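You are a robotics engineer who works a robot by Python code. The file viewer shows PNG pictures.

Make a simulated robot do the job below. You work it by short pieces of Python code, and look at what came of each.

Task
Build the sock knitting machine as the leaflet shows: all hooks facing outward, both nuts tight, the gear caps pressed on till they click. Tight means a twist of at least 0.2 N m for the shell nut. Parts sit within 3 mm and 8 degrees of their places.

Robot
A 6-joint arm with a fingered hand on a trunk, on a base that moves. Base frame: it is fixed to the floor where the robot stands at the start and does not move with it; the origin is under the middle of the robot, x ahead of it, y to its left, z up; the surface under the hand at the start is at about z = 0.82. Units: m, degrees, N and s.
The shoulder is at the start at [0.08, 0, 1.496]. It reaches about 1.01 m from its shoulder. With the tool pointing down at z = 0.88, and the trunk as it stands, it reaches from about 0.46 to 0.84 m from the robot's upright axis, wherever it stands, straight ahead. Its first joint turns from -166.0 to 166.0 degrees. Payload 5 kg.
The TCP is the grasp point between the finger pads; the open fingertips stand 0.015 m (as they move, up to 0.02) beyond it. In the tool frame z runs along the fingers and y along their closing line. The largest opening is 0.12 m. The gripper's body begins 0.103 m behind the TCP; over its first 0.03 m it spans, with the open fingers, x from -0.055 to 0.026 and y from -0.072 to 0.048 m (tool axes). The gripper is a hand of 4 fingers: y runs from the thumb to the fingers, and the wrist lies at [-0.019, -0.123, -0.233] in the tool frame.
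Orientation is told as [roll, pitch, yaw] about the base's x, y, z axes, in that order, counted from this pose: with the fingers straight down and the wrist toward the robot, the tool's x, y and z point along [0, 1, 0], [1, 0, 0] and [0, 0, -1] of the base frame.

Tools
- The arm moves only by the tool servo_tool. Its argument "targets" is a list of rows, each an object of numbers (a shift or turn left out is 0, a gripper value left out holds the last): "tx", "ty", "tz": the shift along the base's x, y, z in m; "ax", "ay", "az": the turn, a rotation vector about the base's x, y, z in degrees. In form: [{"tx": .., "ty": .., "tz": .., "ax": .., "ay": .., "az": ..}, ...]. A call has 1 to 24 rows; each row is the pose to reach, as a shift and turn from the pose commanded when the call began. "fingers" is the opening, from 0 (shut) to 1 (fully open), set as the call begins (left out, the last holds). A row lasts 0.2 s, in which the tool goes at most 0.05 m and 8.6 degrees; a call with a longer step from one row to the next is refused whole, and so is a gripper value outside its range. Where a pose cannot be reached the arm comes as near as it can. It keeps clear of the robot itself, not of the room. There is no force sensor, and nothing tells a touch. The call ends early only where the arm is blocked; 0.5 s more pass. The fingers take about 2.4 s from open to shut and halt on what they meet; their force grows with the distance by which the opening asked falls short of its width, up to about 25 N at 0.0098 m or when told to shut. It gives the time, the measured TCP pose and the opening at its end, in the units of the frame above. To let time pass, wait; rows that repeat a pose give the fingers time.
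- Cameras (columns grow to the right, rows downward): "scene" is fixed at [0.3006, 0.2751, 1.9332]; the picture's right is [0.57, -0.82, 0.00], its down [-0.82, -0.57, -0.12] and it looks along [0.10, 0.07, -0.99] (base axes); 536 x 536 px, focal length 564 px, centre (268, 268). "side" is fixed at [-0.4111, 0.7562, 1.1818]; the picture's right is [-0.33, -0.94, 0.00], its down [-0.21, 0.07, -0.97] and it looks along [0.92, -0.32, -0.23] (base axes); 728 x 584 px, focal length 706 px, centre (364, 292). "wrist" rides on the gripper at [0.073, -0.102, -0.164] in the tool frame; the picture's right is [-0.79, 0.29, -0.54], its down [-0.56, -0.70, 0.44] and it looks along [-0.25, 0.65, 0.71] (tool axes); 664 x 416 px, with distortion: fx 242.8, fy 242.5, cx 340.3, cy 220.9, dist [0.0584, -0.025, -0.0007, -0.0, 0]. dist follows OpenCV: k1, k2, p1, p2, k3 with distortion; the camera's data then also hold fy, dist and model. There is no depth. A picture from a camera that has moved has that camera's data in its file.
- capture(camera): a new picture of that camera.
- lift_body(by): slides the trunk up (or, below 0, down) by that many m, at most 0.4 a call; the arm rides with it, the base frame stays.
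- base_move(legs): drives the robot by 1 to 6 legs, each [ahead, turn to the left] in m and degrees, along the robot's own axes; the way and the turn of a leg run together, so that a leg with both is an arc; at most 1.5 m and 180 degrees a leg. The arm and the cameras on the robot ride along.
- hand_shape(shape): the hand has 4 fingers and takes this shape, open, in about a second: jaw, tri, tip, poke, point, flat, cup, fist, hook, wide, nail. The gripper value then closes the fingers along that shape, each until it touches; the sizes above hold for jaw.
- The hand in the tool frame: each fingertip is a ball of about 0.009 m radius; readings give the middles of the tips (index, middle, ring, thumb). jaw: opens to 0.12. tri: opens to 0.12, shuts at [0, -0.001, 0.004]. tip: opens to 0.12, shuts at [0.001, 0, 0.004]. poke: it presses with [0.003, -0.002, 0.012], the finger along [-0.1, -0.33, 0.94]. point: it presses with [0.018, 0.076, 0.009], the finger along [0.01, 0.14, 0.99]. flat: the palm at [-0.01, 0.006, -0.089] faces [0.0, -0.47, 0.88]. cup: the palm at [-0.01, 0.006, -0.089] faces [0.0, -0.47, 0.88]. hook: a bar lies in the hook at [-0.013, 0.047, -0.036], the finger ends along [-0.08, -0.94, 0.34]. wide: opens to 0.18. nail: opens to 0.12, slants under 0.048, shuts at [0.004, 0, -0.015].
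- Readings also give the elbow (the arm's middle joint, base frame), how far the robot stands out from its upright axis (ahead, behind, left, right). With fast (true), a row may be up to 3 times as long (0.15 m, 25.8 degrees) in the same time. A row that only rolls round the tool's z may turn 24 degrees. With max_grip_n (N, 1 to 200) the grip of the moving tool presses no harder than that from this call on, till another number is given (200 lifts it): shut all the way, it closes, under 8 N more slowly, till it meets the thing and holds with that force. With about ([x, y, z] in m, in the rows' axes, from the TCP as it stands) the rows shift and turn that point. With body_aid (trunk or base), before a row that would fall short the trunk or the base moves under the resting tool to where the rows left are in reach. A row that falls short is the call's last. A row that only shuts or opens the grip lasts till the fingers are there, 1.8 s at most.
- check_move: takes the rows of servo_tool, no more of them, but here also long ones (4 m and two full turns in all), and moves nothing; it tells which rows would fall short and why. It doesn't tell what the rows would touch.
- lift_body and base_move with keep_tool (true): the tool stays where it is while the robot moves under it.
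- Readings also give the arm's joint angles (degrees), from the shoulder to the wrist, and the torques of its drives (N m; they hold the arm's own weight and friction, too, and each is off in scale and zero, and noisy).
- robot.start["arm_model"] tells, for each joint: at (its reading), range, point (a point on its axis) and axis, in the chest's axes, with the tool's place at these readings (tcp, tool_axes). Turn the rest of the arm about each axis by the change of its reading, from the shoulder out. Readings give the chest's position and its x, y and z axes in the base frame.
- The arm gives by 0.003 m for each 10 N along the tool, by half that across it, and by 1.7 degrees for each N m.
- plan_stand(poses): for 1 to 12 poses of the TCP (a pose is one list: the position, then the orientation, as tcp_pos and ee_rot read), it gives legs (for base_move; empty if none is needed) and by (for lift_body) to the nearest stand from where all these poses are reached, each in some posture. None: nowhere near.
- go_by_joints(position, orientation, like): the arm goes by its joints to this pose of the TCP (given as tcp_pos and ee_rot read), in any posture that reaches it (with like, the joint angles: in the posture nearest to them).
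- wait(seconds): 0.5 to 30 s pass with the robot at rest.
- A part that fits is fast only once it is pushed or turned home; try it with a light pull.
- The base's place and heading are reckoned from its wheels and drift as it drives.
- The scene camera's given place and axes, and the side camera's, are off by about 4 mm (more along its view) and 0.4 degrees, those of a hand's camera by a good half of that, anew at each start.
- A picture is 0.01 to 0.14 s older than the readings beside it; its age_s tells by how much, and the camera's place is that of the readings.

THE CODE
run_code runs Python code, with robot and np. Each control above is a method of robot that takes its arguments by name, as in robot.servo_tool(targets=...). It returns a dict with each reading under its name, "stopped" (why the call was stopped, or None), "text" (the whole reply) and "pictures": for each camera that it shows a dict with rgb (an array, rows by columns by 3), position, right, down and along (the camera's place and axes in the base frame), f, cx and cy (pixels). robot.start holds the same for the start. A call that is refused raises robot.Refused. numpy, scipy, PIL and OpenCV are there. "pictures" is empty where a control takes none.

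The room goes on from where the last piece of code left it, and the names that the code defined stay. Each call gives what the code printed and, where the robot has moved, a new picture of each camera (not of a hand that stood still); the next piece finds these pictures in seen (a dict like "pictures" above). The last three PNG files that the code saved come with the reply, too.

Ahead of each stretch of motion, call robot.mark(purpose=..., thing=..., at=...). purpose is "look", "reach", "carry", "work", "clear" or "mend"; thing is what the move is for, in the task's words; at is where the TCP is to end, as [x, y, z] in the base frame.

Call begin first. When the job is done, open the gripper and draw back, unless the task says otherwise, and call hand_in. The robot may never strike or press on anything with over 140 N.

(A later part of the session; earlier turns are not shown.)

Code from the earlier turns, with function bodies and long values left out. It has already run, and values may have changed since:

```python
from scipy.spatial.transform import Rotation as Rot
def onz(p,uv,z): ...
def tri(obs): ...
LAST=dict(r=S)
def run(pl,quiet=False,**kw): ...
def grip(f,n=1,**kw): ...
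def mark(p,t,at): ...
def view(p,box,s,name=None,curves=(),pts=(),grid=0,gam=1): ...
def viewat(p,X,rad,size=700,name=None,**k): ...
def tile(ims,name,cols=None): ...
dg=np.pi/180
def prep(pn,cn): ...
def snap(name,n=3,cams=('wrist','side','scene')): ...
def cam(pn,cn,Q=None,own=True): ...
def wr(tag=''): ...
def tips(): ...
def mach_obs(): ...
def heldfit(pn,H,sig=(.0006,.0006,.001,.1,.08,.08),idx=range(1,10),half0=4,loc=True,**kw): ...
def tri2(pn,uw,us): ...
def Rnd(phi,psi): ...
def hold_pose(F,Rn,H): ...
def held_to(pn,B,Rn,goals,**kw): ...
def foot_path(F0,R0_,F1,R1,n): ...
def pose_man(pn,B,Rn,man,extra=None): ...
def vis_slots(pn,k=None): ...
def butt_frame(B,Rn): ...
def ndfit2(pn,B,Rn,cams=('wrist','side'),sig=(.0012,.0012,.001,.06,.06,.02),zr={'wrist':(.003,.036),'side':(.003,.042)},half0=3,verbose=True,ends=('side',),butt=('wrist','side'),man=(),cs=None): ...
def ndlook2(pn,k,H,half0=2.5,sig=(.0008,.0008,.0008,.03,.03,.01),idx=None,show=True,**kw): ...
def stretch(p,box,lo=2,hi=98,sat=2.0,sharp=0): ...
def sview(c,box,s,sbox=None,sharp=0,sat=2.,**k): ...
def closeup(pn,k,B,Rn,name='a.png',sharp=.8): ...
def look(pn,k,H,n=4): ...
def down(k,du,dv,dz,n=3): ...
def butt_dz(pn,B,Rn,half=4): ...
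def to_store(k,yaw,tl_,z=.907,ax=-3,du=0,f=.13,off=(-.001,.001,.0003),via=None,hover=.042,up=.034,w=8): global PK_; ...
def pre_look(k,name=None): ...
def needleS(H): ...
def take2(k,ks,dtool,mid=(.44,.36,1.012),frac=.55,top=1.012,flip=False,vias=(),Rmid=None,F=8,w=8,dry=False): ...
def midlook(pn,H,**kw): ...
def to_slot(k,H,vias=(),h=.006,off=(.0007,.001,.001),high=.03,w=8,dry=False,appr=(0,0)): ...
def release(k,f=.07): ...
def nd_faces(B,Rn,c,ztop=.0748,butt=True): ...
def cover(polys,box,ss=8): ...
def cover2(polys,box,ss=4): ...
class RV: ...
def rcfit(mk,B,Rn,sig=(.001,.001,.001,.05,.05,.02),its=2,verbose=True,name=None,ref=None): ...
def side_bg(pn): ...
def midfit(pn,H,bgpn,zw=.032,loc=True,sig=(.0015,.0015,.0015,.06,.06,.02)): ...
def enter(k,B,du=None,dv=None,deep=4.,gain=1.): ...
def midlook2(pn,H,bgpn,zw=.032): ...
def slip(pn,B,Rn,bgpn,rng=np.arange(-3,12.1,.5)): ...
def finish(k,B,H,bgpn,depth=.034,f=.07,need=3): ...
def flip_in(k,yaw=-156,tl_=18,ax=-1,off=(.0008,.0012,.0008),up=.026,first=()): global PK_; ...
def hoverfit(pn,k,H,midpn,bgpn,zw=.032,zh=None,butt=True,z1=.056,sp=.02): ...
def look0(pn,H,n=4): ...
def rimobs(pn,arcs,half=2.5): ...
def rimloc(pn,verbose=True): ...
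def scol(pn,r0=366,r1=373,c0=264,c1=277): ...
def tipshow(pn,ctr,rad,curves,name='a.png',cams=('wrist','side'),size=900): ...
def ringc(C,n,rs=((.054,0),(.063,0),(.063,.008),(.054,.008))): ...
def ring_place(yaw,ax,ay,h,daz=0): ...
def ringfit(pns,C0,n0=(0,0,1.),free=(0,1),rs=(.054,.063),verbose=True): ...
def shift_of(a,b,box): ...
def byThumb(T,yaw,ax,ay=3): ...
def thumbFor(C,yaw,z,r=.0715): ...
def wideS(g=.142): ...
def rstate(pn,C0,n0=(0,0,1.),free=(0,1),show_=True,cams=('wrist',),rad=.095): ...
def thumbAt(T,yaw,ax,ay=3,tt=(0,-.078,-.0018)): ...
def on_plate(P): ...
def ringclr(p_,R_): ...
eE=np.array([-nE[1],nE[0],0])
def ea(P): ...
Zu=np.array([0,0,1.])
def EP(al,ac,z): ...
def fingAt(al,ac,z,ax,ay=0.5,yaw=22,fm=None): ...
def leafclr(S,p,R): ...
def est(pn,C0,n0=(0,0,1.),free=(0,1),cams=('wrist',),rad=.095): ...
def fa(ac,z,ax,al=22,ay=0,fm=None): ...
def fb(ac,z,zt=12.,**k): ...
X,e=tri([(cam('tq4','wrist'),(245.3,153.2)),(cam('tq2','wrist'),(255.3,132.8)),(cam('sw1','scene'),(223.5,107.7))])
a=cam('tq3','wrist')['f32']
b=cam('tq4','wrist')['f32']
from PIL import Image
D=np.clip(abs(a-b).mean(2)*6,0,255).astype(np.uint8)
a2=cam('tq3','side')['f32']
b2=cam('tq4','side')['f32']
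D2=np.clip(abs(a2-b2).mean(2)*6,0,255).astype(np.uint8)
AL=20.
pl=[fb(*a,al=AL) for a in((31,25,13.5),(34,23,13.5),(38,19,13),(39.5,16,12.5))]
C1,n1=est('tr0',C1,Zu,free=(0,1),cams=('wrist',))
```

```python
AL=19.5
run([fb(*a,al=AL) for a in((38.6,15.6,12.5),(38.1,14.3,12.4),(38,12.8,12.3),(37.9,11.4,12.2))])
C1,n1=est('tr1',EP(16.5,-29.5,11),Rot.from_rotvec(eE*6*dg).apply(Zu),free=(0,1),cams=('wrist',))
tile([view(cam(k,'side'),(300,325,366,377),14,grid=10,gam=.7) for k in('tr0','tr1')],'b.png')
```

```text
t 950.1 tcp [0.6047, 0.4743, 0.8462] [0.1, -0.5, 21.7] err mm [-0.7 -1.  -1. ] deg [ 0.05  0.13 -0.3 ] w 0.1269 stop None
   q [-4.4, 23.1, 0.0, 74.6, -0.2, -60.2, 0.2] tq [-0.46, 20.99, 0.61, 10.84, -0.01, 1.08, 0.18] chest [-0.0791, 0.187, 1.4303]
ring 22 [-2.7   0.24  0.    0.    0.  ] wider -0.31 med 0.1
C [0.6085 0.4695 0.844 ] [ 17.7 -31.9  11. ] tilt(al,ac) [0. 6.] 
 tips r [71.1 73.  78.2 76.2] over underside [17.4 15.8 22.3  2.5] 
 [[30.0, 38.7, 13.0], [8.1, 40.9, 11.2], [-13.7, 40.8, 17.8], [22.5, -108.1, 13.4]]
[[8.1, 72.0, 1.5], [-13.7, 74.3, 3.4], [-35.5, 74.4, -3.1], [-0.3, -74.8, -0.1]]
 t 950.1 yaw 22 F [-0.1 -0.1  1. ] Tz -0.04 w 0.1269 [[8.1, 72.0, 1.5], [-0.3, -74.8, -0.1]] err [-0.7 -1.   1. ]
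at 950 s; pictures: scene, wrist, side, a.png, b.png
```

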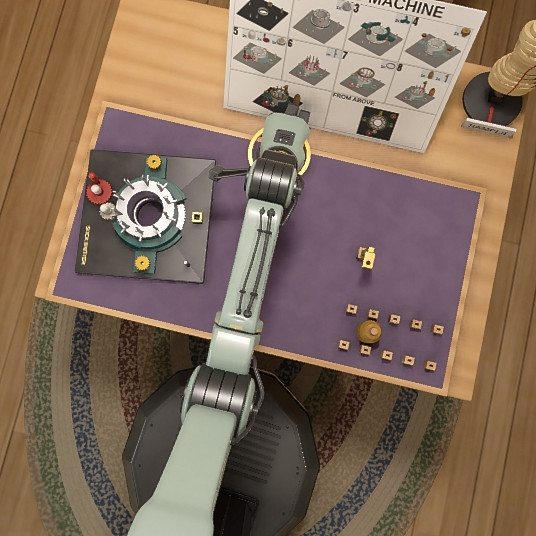

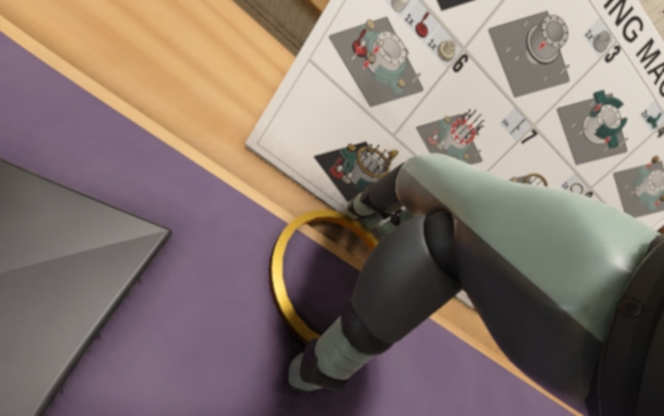

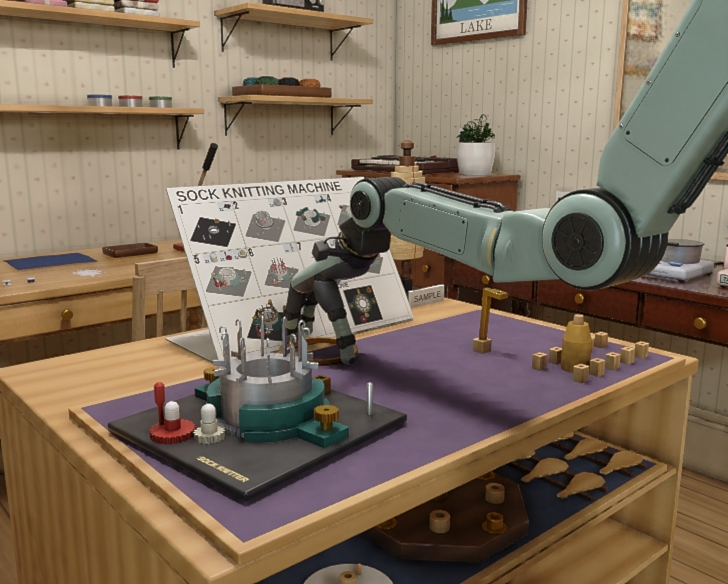

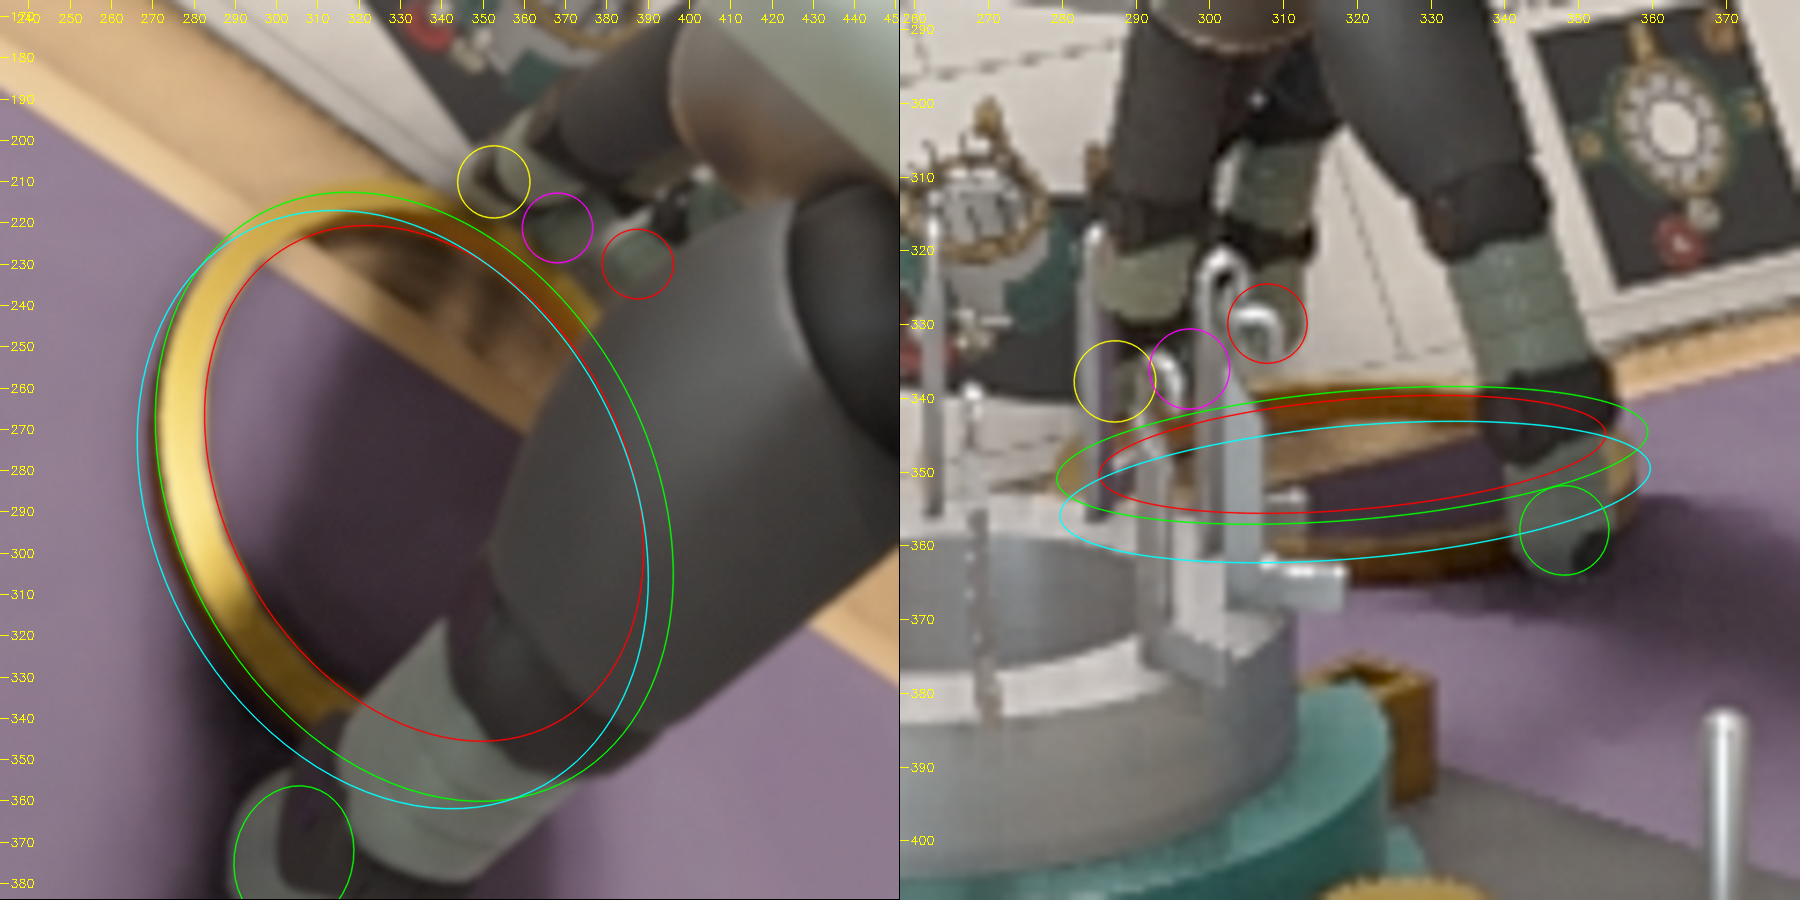

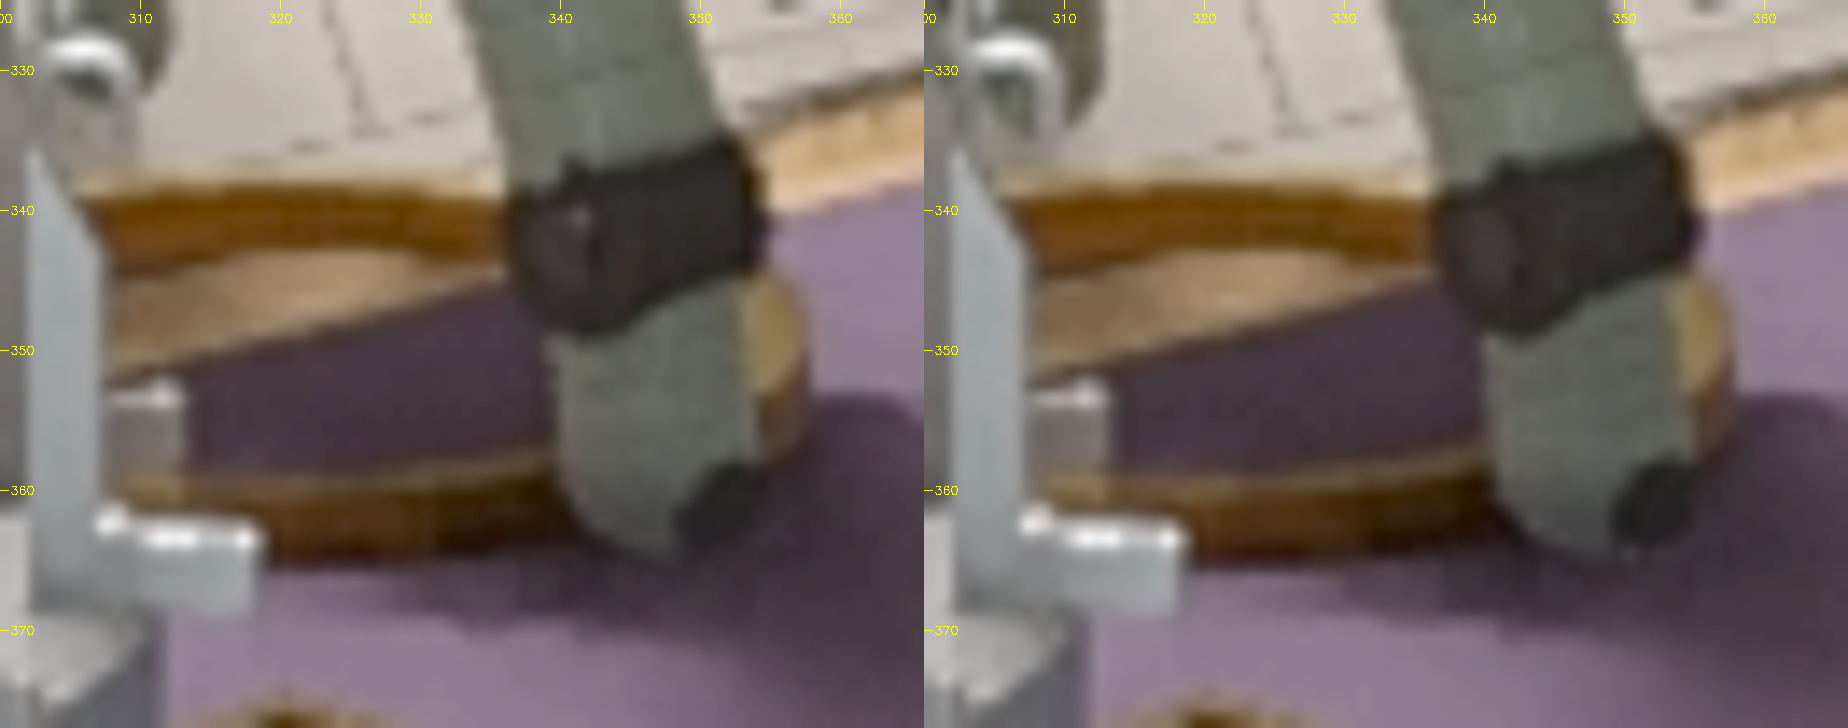

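```python
run([fb(*a,al=AL) for a in((37.2,10.3,12.1),(36.7,9.0,12),(36.3,7.6,11.9))])
C1,n1=est('tr2',EP(16.5,-30,8),Zu,free=(0,1),cams=('wrist',))
tile([view(cam(k,'side'),(300,325,366,377),14,grid=10,gam=.7) for k in('tr1','tr2')],'b.png')
```

```text
t 951.2 tcp [0.6046, 0.473, 0.8438] [0.2, 1.0, 21.6] err mm [ 0.6 -1.8 -1.4] deg [ 0.11  0.25 -0.4 ] w 0.1322 stop None
   q [-4.3, 23.8, 0.0, 73.5, 0.0, -61.3, 0.1] tq [-0.09, 21.61, 1.36, 10.56, 0.13, 0.76, 0.17] chest [-0.0785, 0.1868, 1.4302]
ring 30 [0.35 1.33 0.   0.   0.  ] wider -0.35 med 0.09
C [0.6111 0.4704 0.841 ] [ 17.6 -29.2   8. ] tilt(al,ac) [0. 0.] 
 tips r [71.4 68.6 73.6 82.3] over underside [11.   8.  13.2 12.9] 
 [[30.2, 41.1, 11.0], [8.2, 38.8, 8.0], [-13.2, 37.7, 13.2], [22.8, -111.3, 12.9]]
[[8.0, 77.6, -0.9], [-14.1, 75.5, 2.1], [-35.5, 74.4, -3.1], [-0.3, -74.8, -0.1]]
 t 951.2 yaw 22 F [-0.3 -1.5  0.1] Tz -0.02 w 0.1322 [[8.0, 77.6, -0.9], [-0.3, -74.8, -0.1]] err [-1.9 -0.1  1.4]
at 951 s; pictures: scene, wrist, side, a.png, b.png
```

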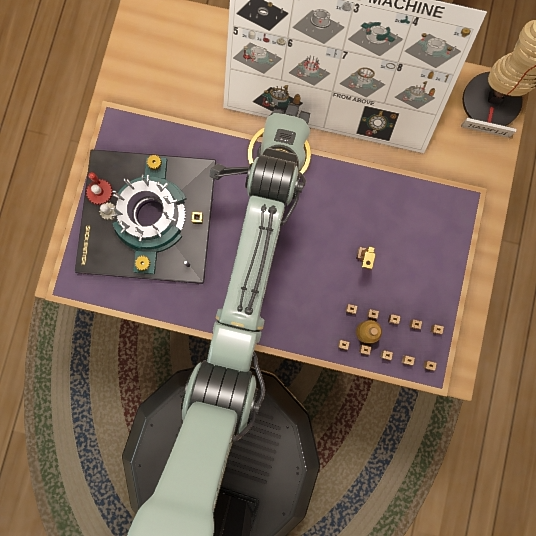

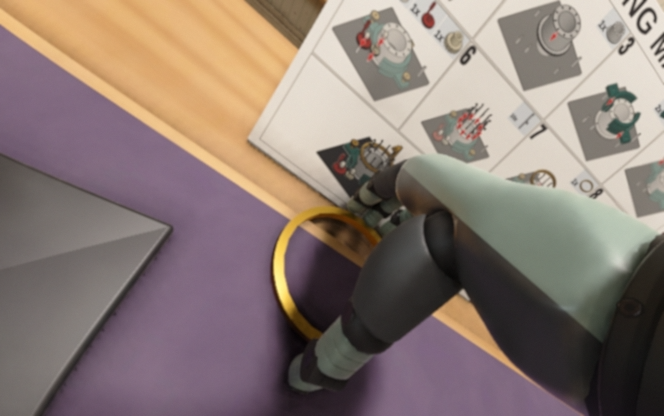

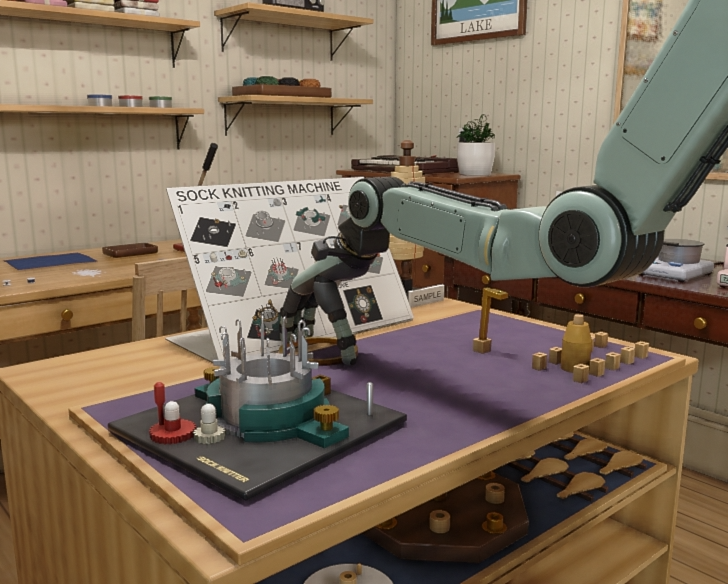

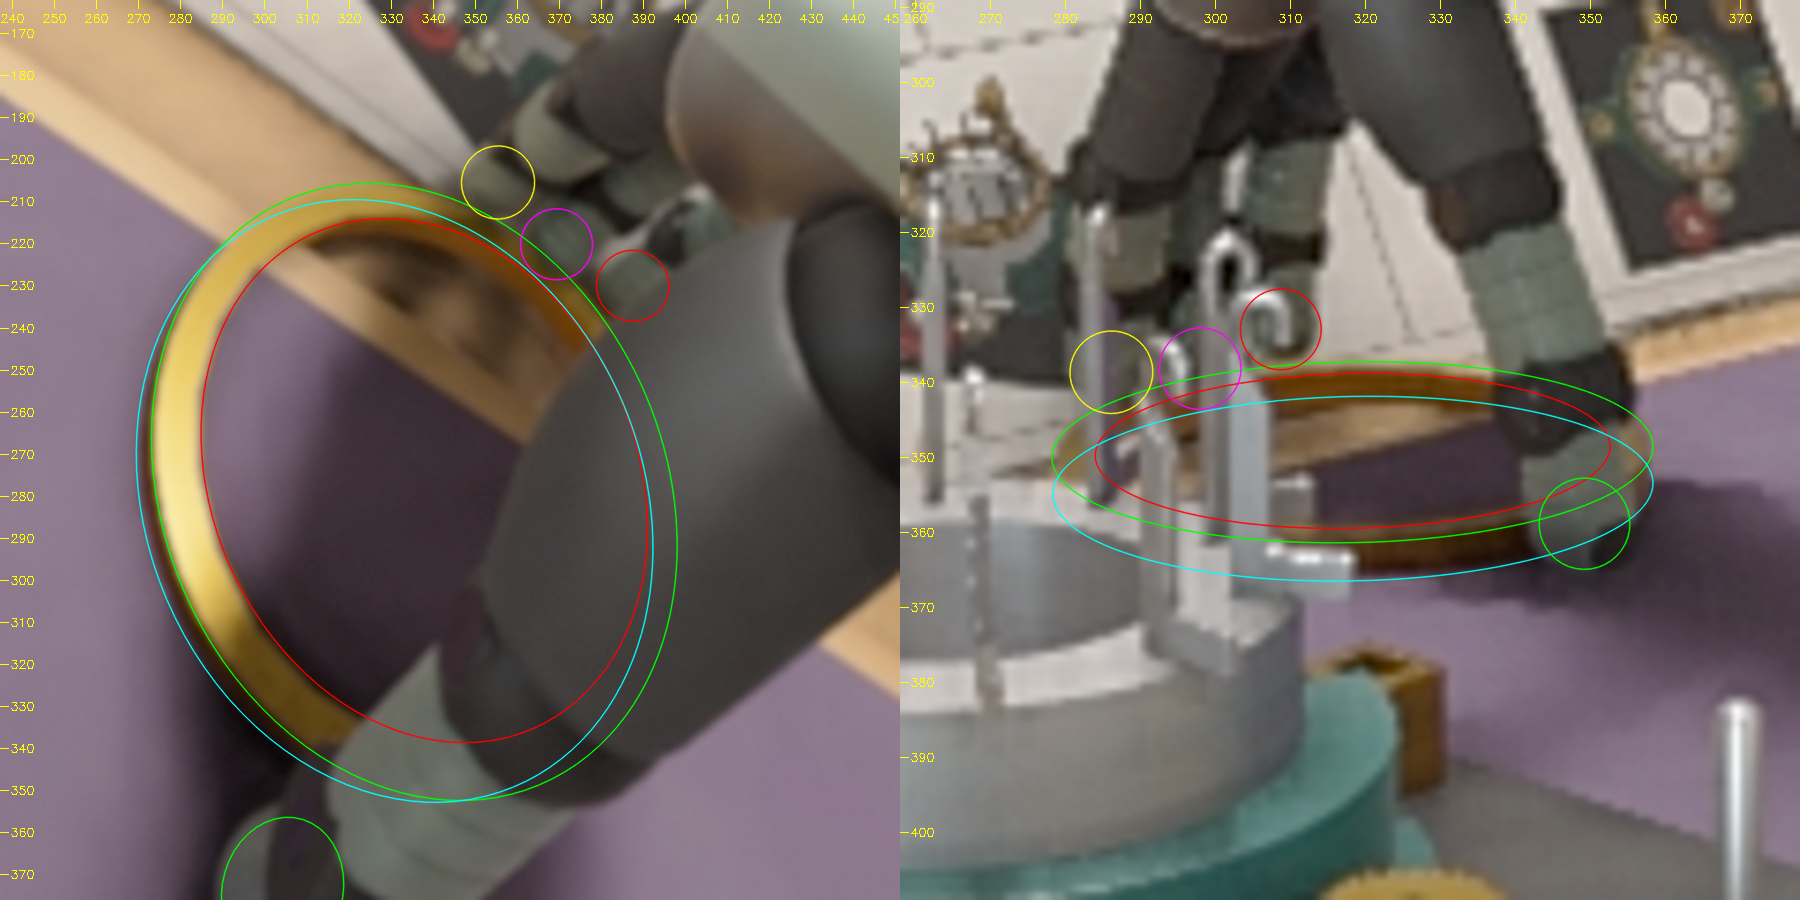

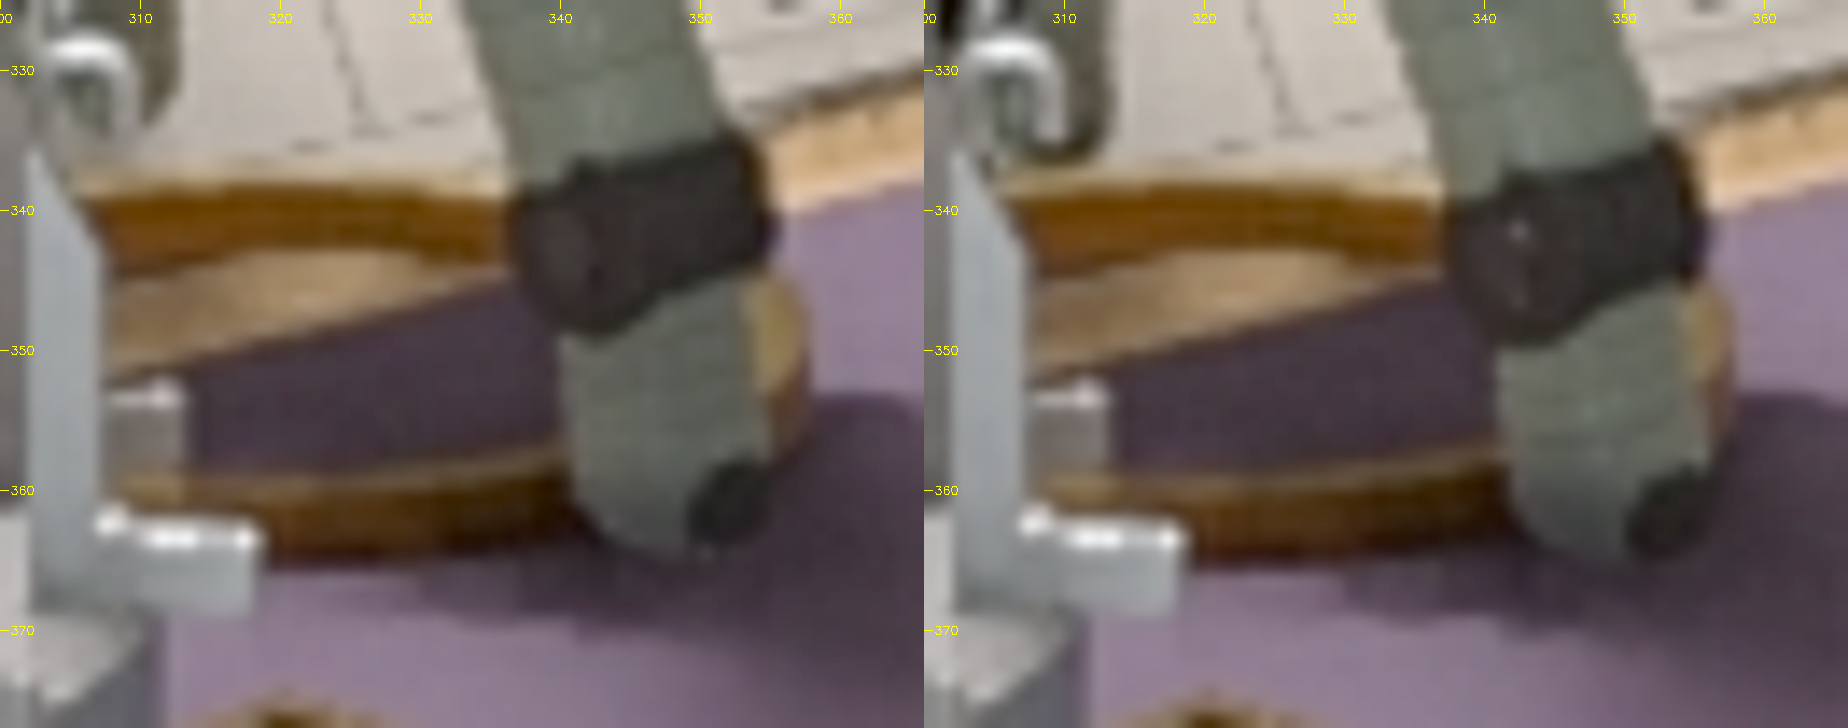

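```python
run([fb(*a,al=AL) for a in((34.5,6,11.8),(32.3,4,11.6),(30.8,2.6,11.3),(30.5,1.8,11))],quiet=True);tips()
grip(.5,3,max_grip_n=20);tips()
run([fb(*a,al=AL) for a in((30.5,1.6,9.3),(30.5,1.4,7.5))])
C1,n1=est('tr3',EP(17,-38,8),Zu,free=(0,1),cams=('wrist',))
tile([view(cam(k,'side'),(300,325,366,377),14,grid=10,gam=.7) for k in('tr2','tr3')],'b.png')
```

```text
t 952.5 gap 147.8 w 0.1293 [[8.2, 72.7, 1.6], [-0.3, -74.8, -0.1]]
t 954.1 tcp [0.5985, 0.4714, 0.8434] [0.0, 2.8, 21.7] err mm [-0.3 -1.3  1.6] deg [-0.01  0.01 -0.3 ] w 0.1178 stop None
   q [-4.4, 24.2, 0.0, 73.3, -0.1, -63.3, 0.1] tq [0.05, 19.3, 1.13, 9.84, -0.04, 0.93, 0.06] chest [-0.0804, 0.1865, 1.4313]
t 954.1 gap 135.0 w 0.1178 [[8.2, 69.4, 2.7], [0.9, -65.4, 3.8]]
t 954.9 tcp [0.5987, 0.4718, 0.8433] [0.0, 2.3, 21.5] err mm [ 0.  -0.8  3.4] deg [-0.28  0.71 -0.5 ] w 0.1182 stop None
   q [-4.5, 24.0, 0.0, 73.5, -0.2, -62.8, 0.4] tq [0.52, 17.47, 0.66, 8.65, -0.22, 0.99, 0.09] chest [-0.0808, 0.1865, 1.4313]
ring 35 [0.31 1.36 0.   0.   0.  ] wider -0.3 med 0.1
C [0.6035 0.4679 0.841 ] [ 18.1 -37.2   8. ] tilt(al,ac) [0. 0.] 
 tips r [67.6 67.7 68.6 69.1] over underside [4.4 3.4 5.9 7.5] 
 [[31.6, 29.1, 4.4], [7.7, 29.7, 3.4], [-13.1, 23.9, 5.9], [24.8, -106.0, 7.5]]
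[[8.2, 69.4, 2.7], [-15.7, 70.3, 3.6], [-36.6, 64.6, 1.3], [0.0, -65.6, 4.8]]
 t 954.9 yaw 22 F [-1.2  2.9  7.6] Tz 0.03 w 0.1182 [[8.2, 69.4, 2.7], [0.0, -65.6, 4.8]] err [-0.8 -0.4 -3.4]
at 955 s; pictures: scene, wrist, side, a.png, b.png
```

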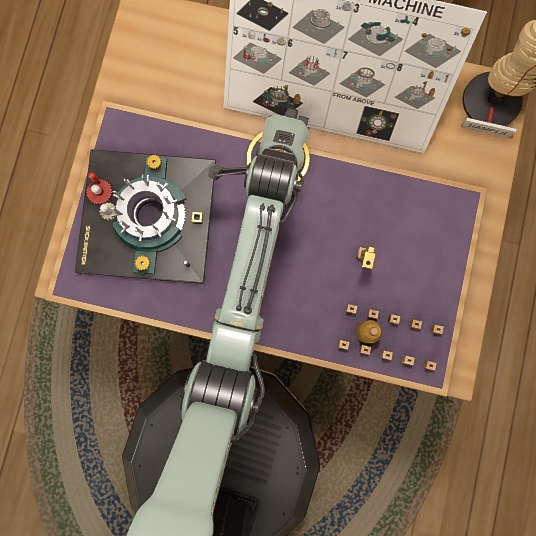

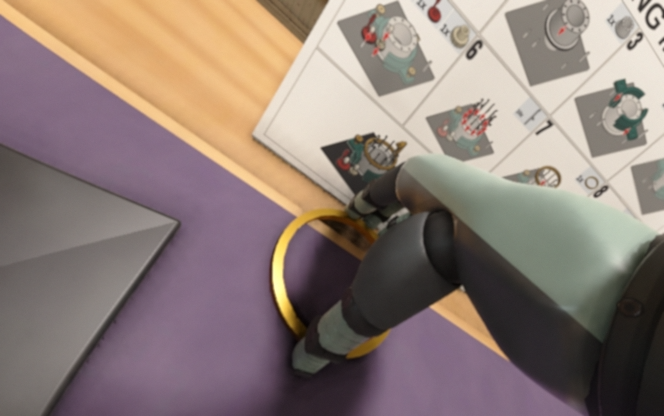

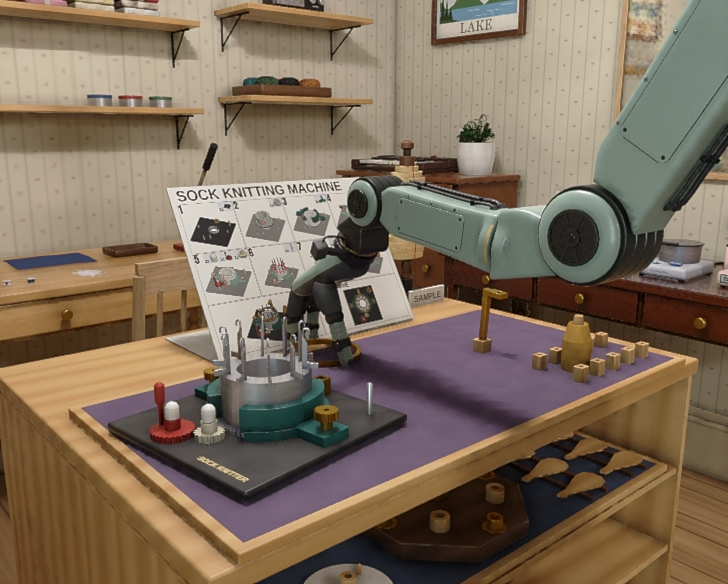

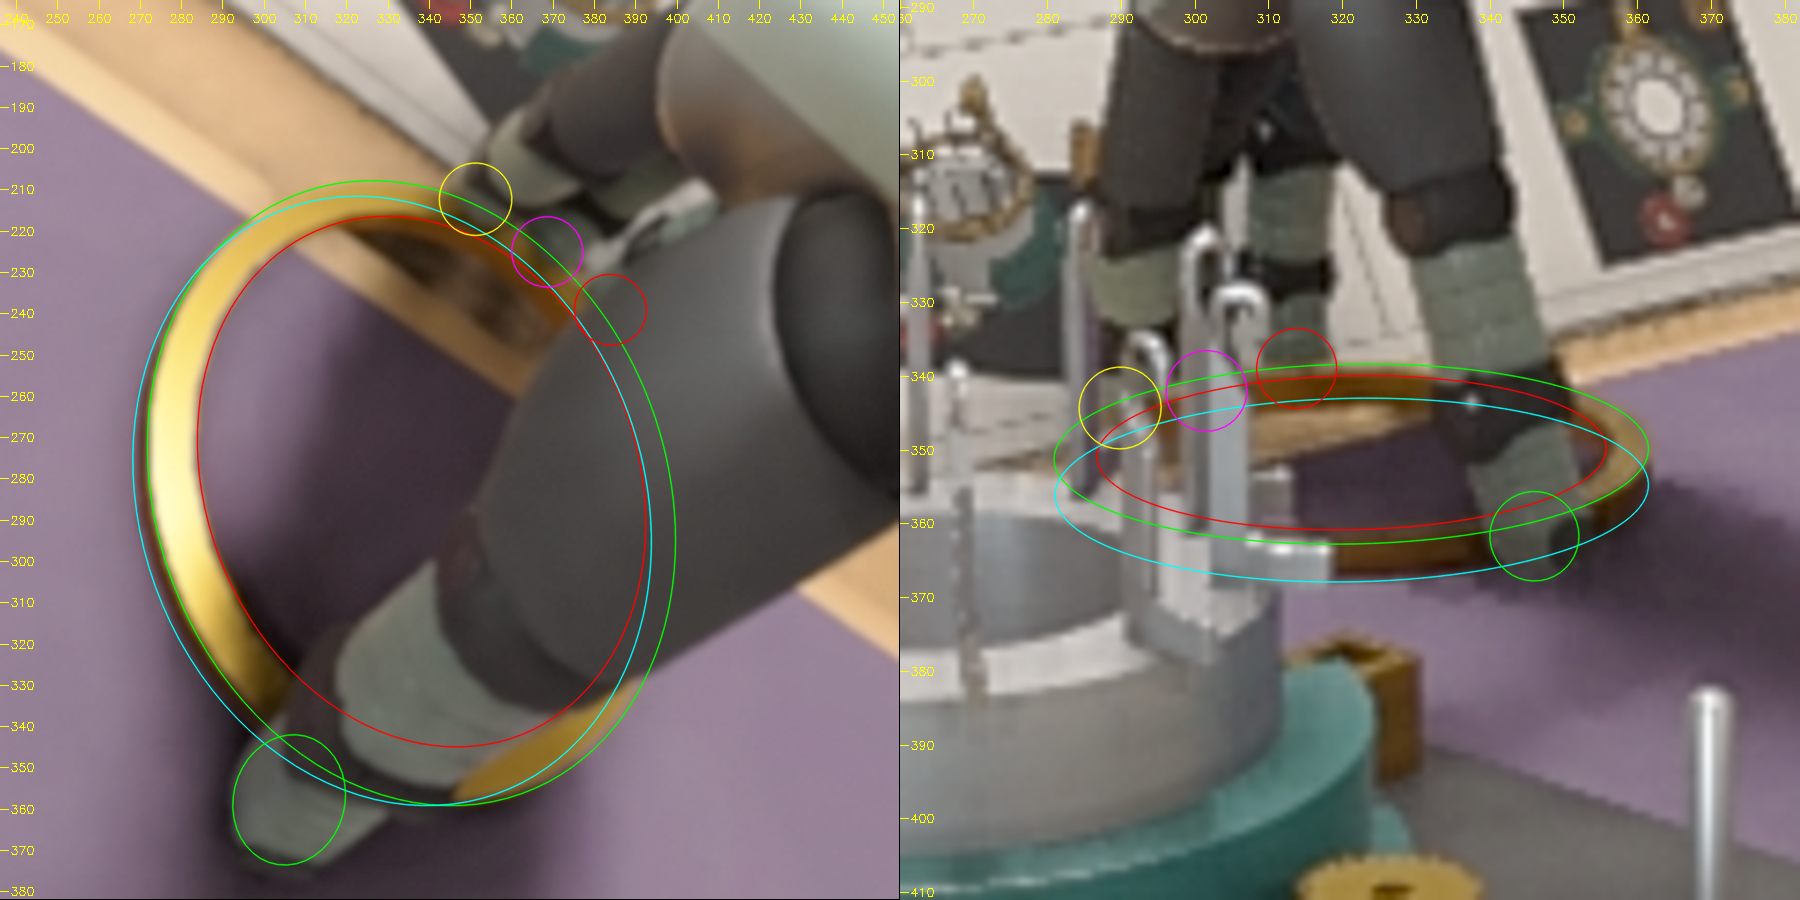

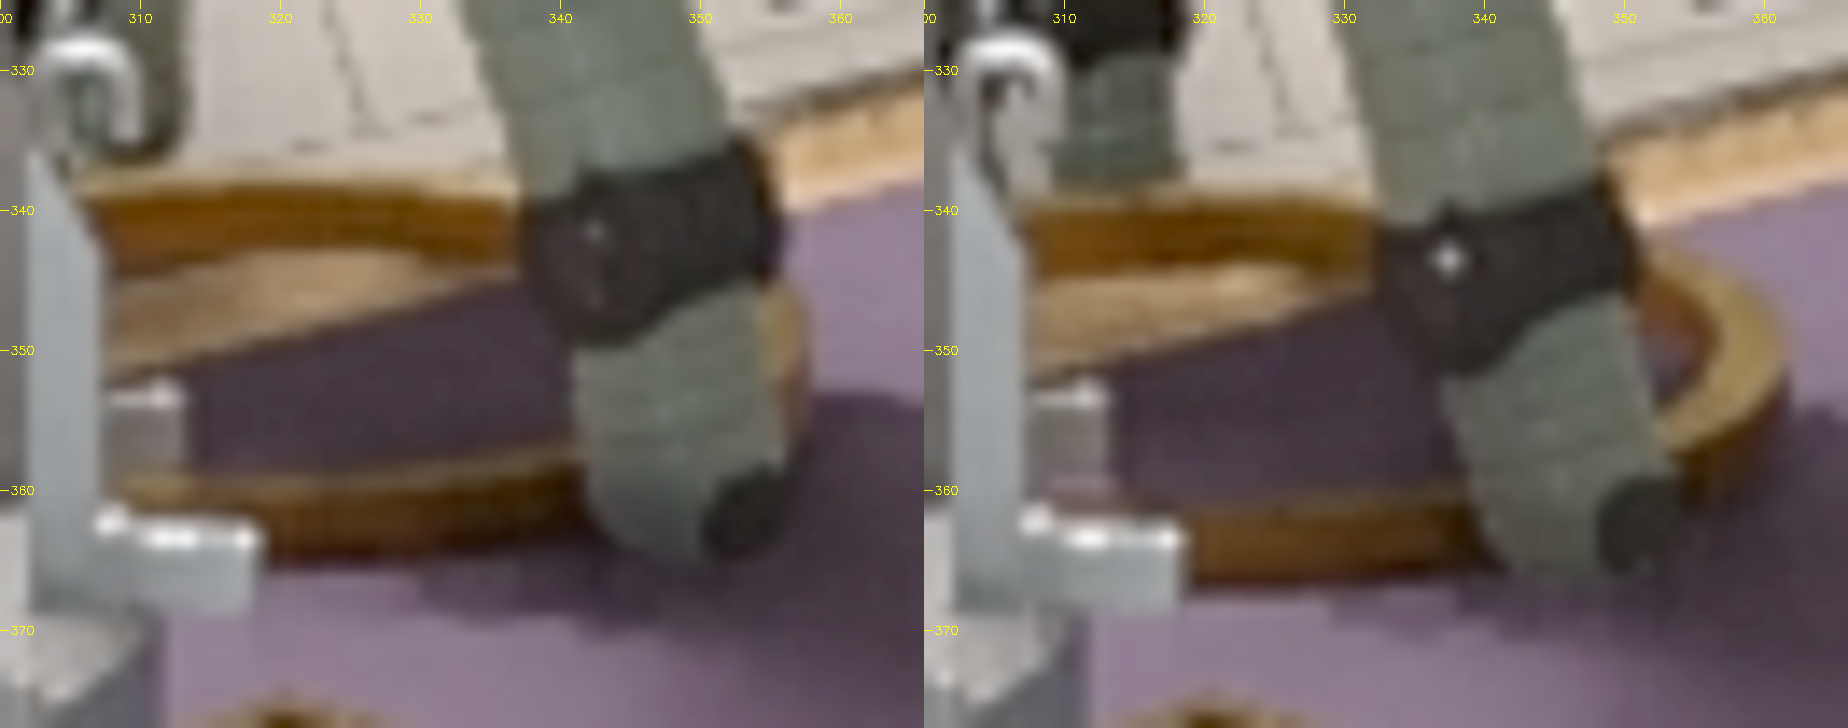

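```python
run([fb(*a,al=AL) for a in((30.5,1.6,9.8),(30.5,2,12.3),(30.5,2.4,14.8),(30.5,2.8,17))])
C1,n1=est('tr4',EP(18,-37.2,10.5),Rot.from_rotvec(eE*2*dg).apply(Zu),free=(0,1),cams=('wrist',))
tile([view(cam(k,'side'),(300,325,366,377),14,grid=10,gam=.7) for k in('tr3','tr4')],'b.png')
```

```text
t 956.2 tcp [0.6008, 0.4721, 0.8506] [-0.1, 5.5, 21.6] err mm [ 1.8 -0.7  5.3] deg [-0.35  0.61 -0.39] w 0.1122 stop None
   q [-4.5, 26.4, 0.0, 71.8, -0.2, -66.6, 0.1] tq [-0.67, 14.45, 1.0, 6.11, -0.02, -0.23, -0.09] chest [-0.0804, 0.1866, 1.4314]
ring 22 [-1.64 -1.34  0.    0.    0.  ] wider -0.24 med 0.17
C [0.6019 0.4664 0.8435] [ 17.4 -39.2  10.5] tilt(al,ac) [0. 2.] 
 tips r [66.7 65.9 68.8 50.5] over underside [ 7.9  5.9 11.1 11.7] 
 [[31.4, 25.9, 8.2], [9.5, 26.1, 6.2], [-12.3, 22.9, 11.4], [23.2, -89.2, 15.9]]
[[7.8, 65.4, 4.1], [-14.1, 65.9, 6.1], [-35.9, 62.3, 1.2], [-0.9, -49.9, 7.0]]
 t 956.2 yaw 22 F [ 0.   0.2 11.1] Tz 0.26 w 0.1122 [[7.8, 65.4, 4.1], [-0.9, -49.9, 7.0]] err [-1.3  0.9 -5.4]
at 956 s; pictures: scene, wrist, side, a.png, b.png
```

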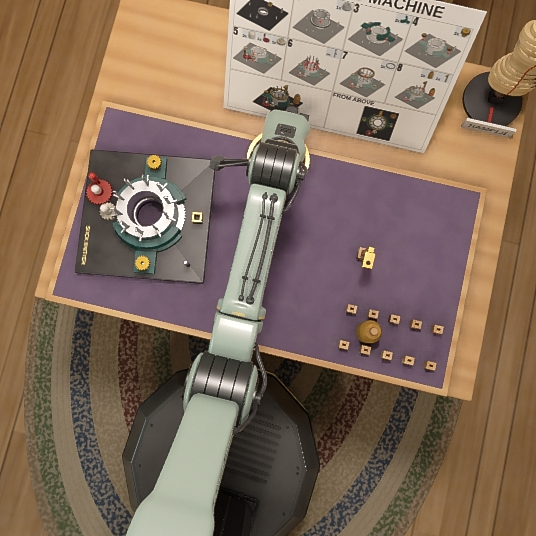

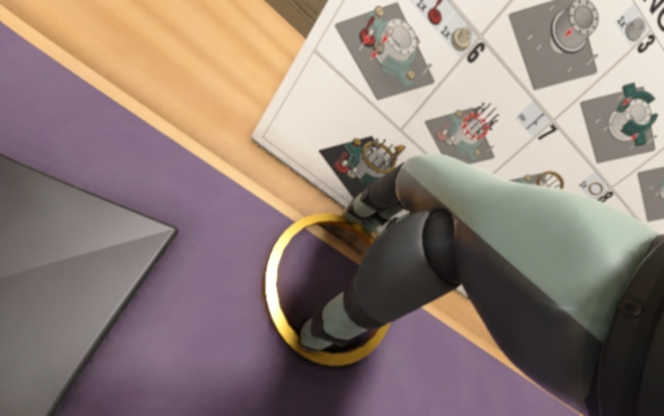

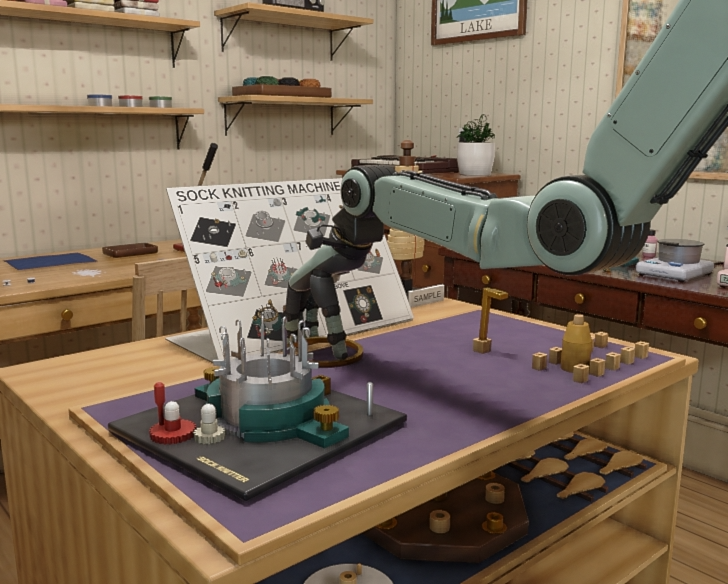

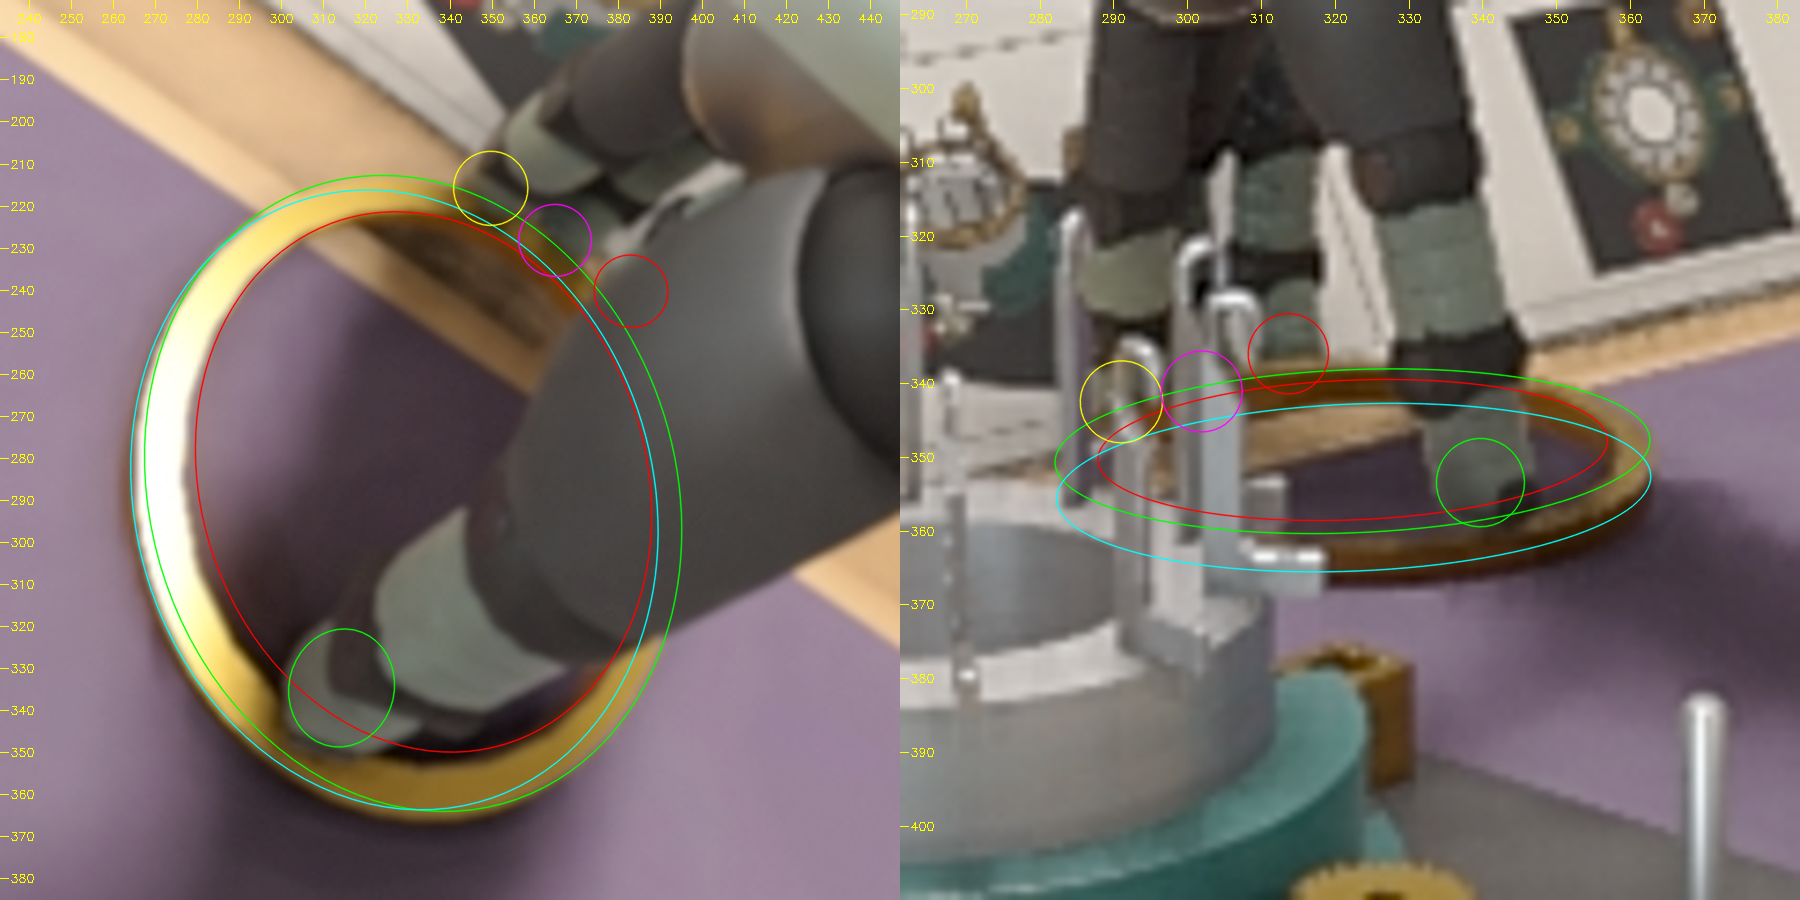

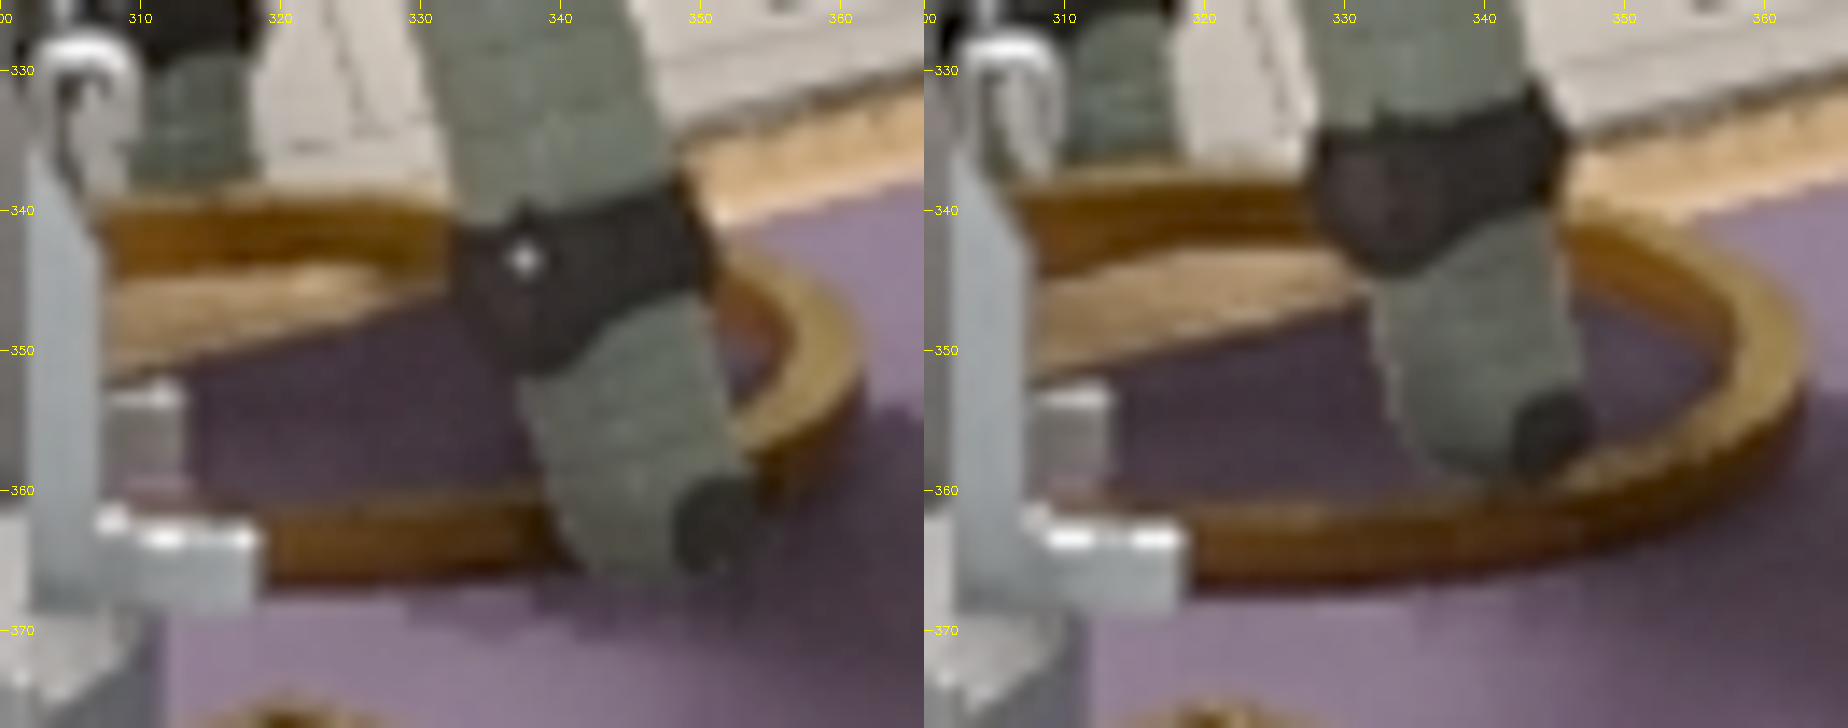

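```python
mark('mend','brass ring',fb(31,16,30,al=AL)[0])
run([fb(*a,al=AL) for a in((30.5,5,23),(30.5,10,29),(30.5,16,31))],fingers=.55,quiet=True);tips()
run([fb(*a,al=AL) for a in((29.5,19,29),(28.5,20,26))],fingers=.73,max_grip_n=6,quiet=True);tips()
snap('ts0',3);prep('ts0','wrist')
tile([viewat(cam('ts0',cn),EP(18,-42,8),.1,640,gam=.75,grid=10,curves=ringc(EP(18,-42,8),Zu)[:2]) for cn in ('wrist','side','scene')],'a.png');wr()
```

```text
t 957.3 gap 118.8 w 0.097 [[8.6, 59.3, 3.3], [-0.2, -59.2, 2.9]]
t 958.1 gap 147.3 w 0.1461 [[8.0, 73.3, 0.9], [-0.3, -73.8, -0.6]]
 t 958.1 yaw 22 F [-0.2  0.  -0.3] Tz 0.12 w 0.1461 [[8.0, 73.3, 0.9], [-0.3, -73.8, -0.6]] err [-0.9 -1.3  0.8]
at 958 s; pictures: scene, wrist, side, a.png
```

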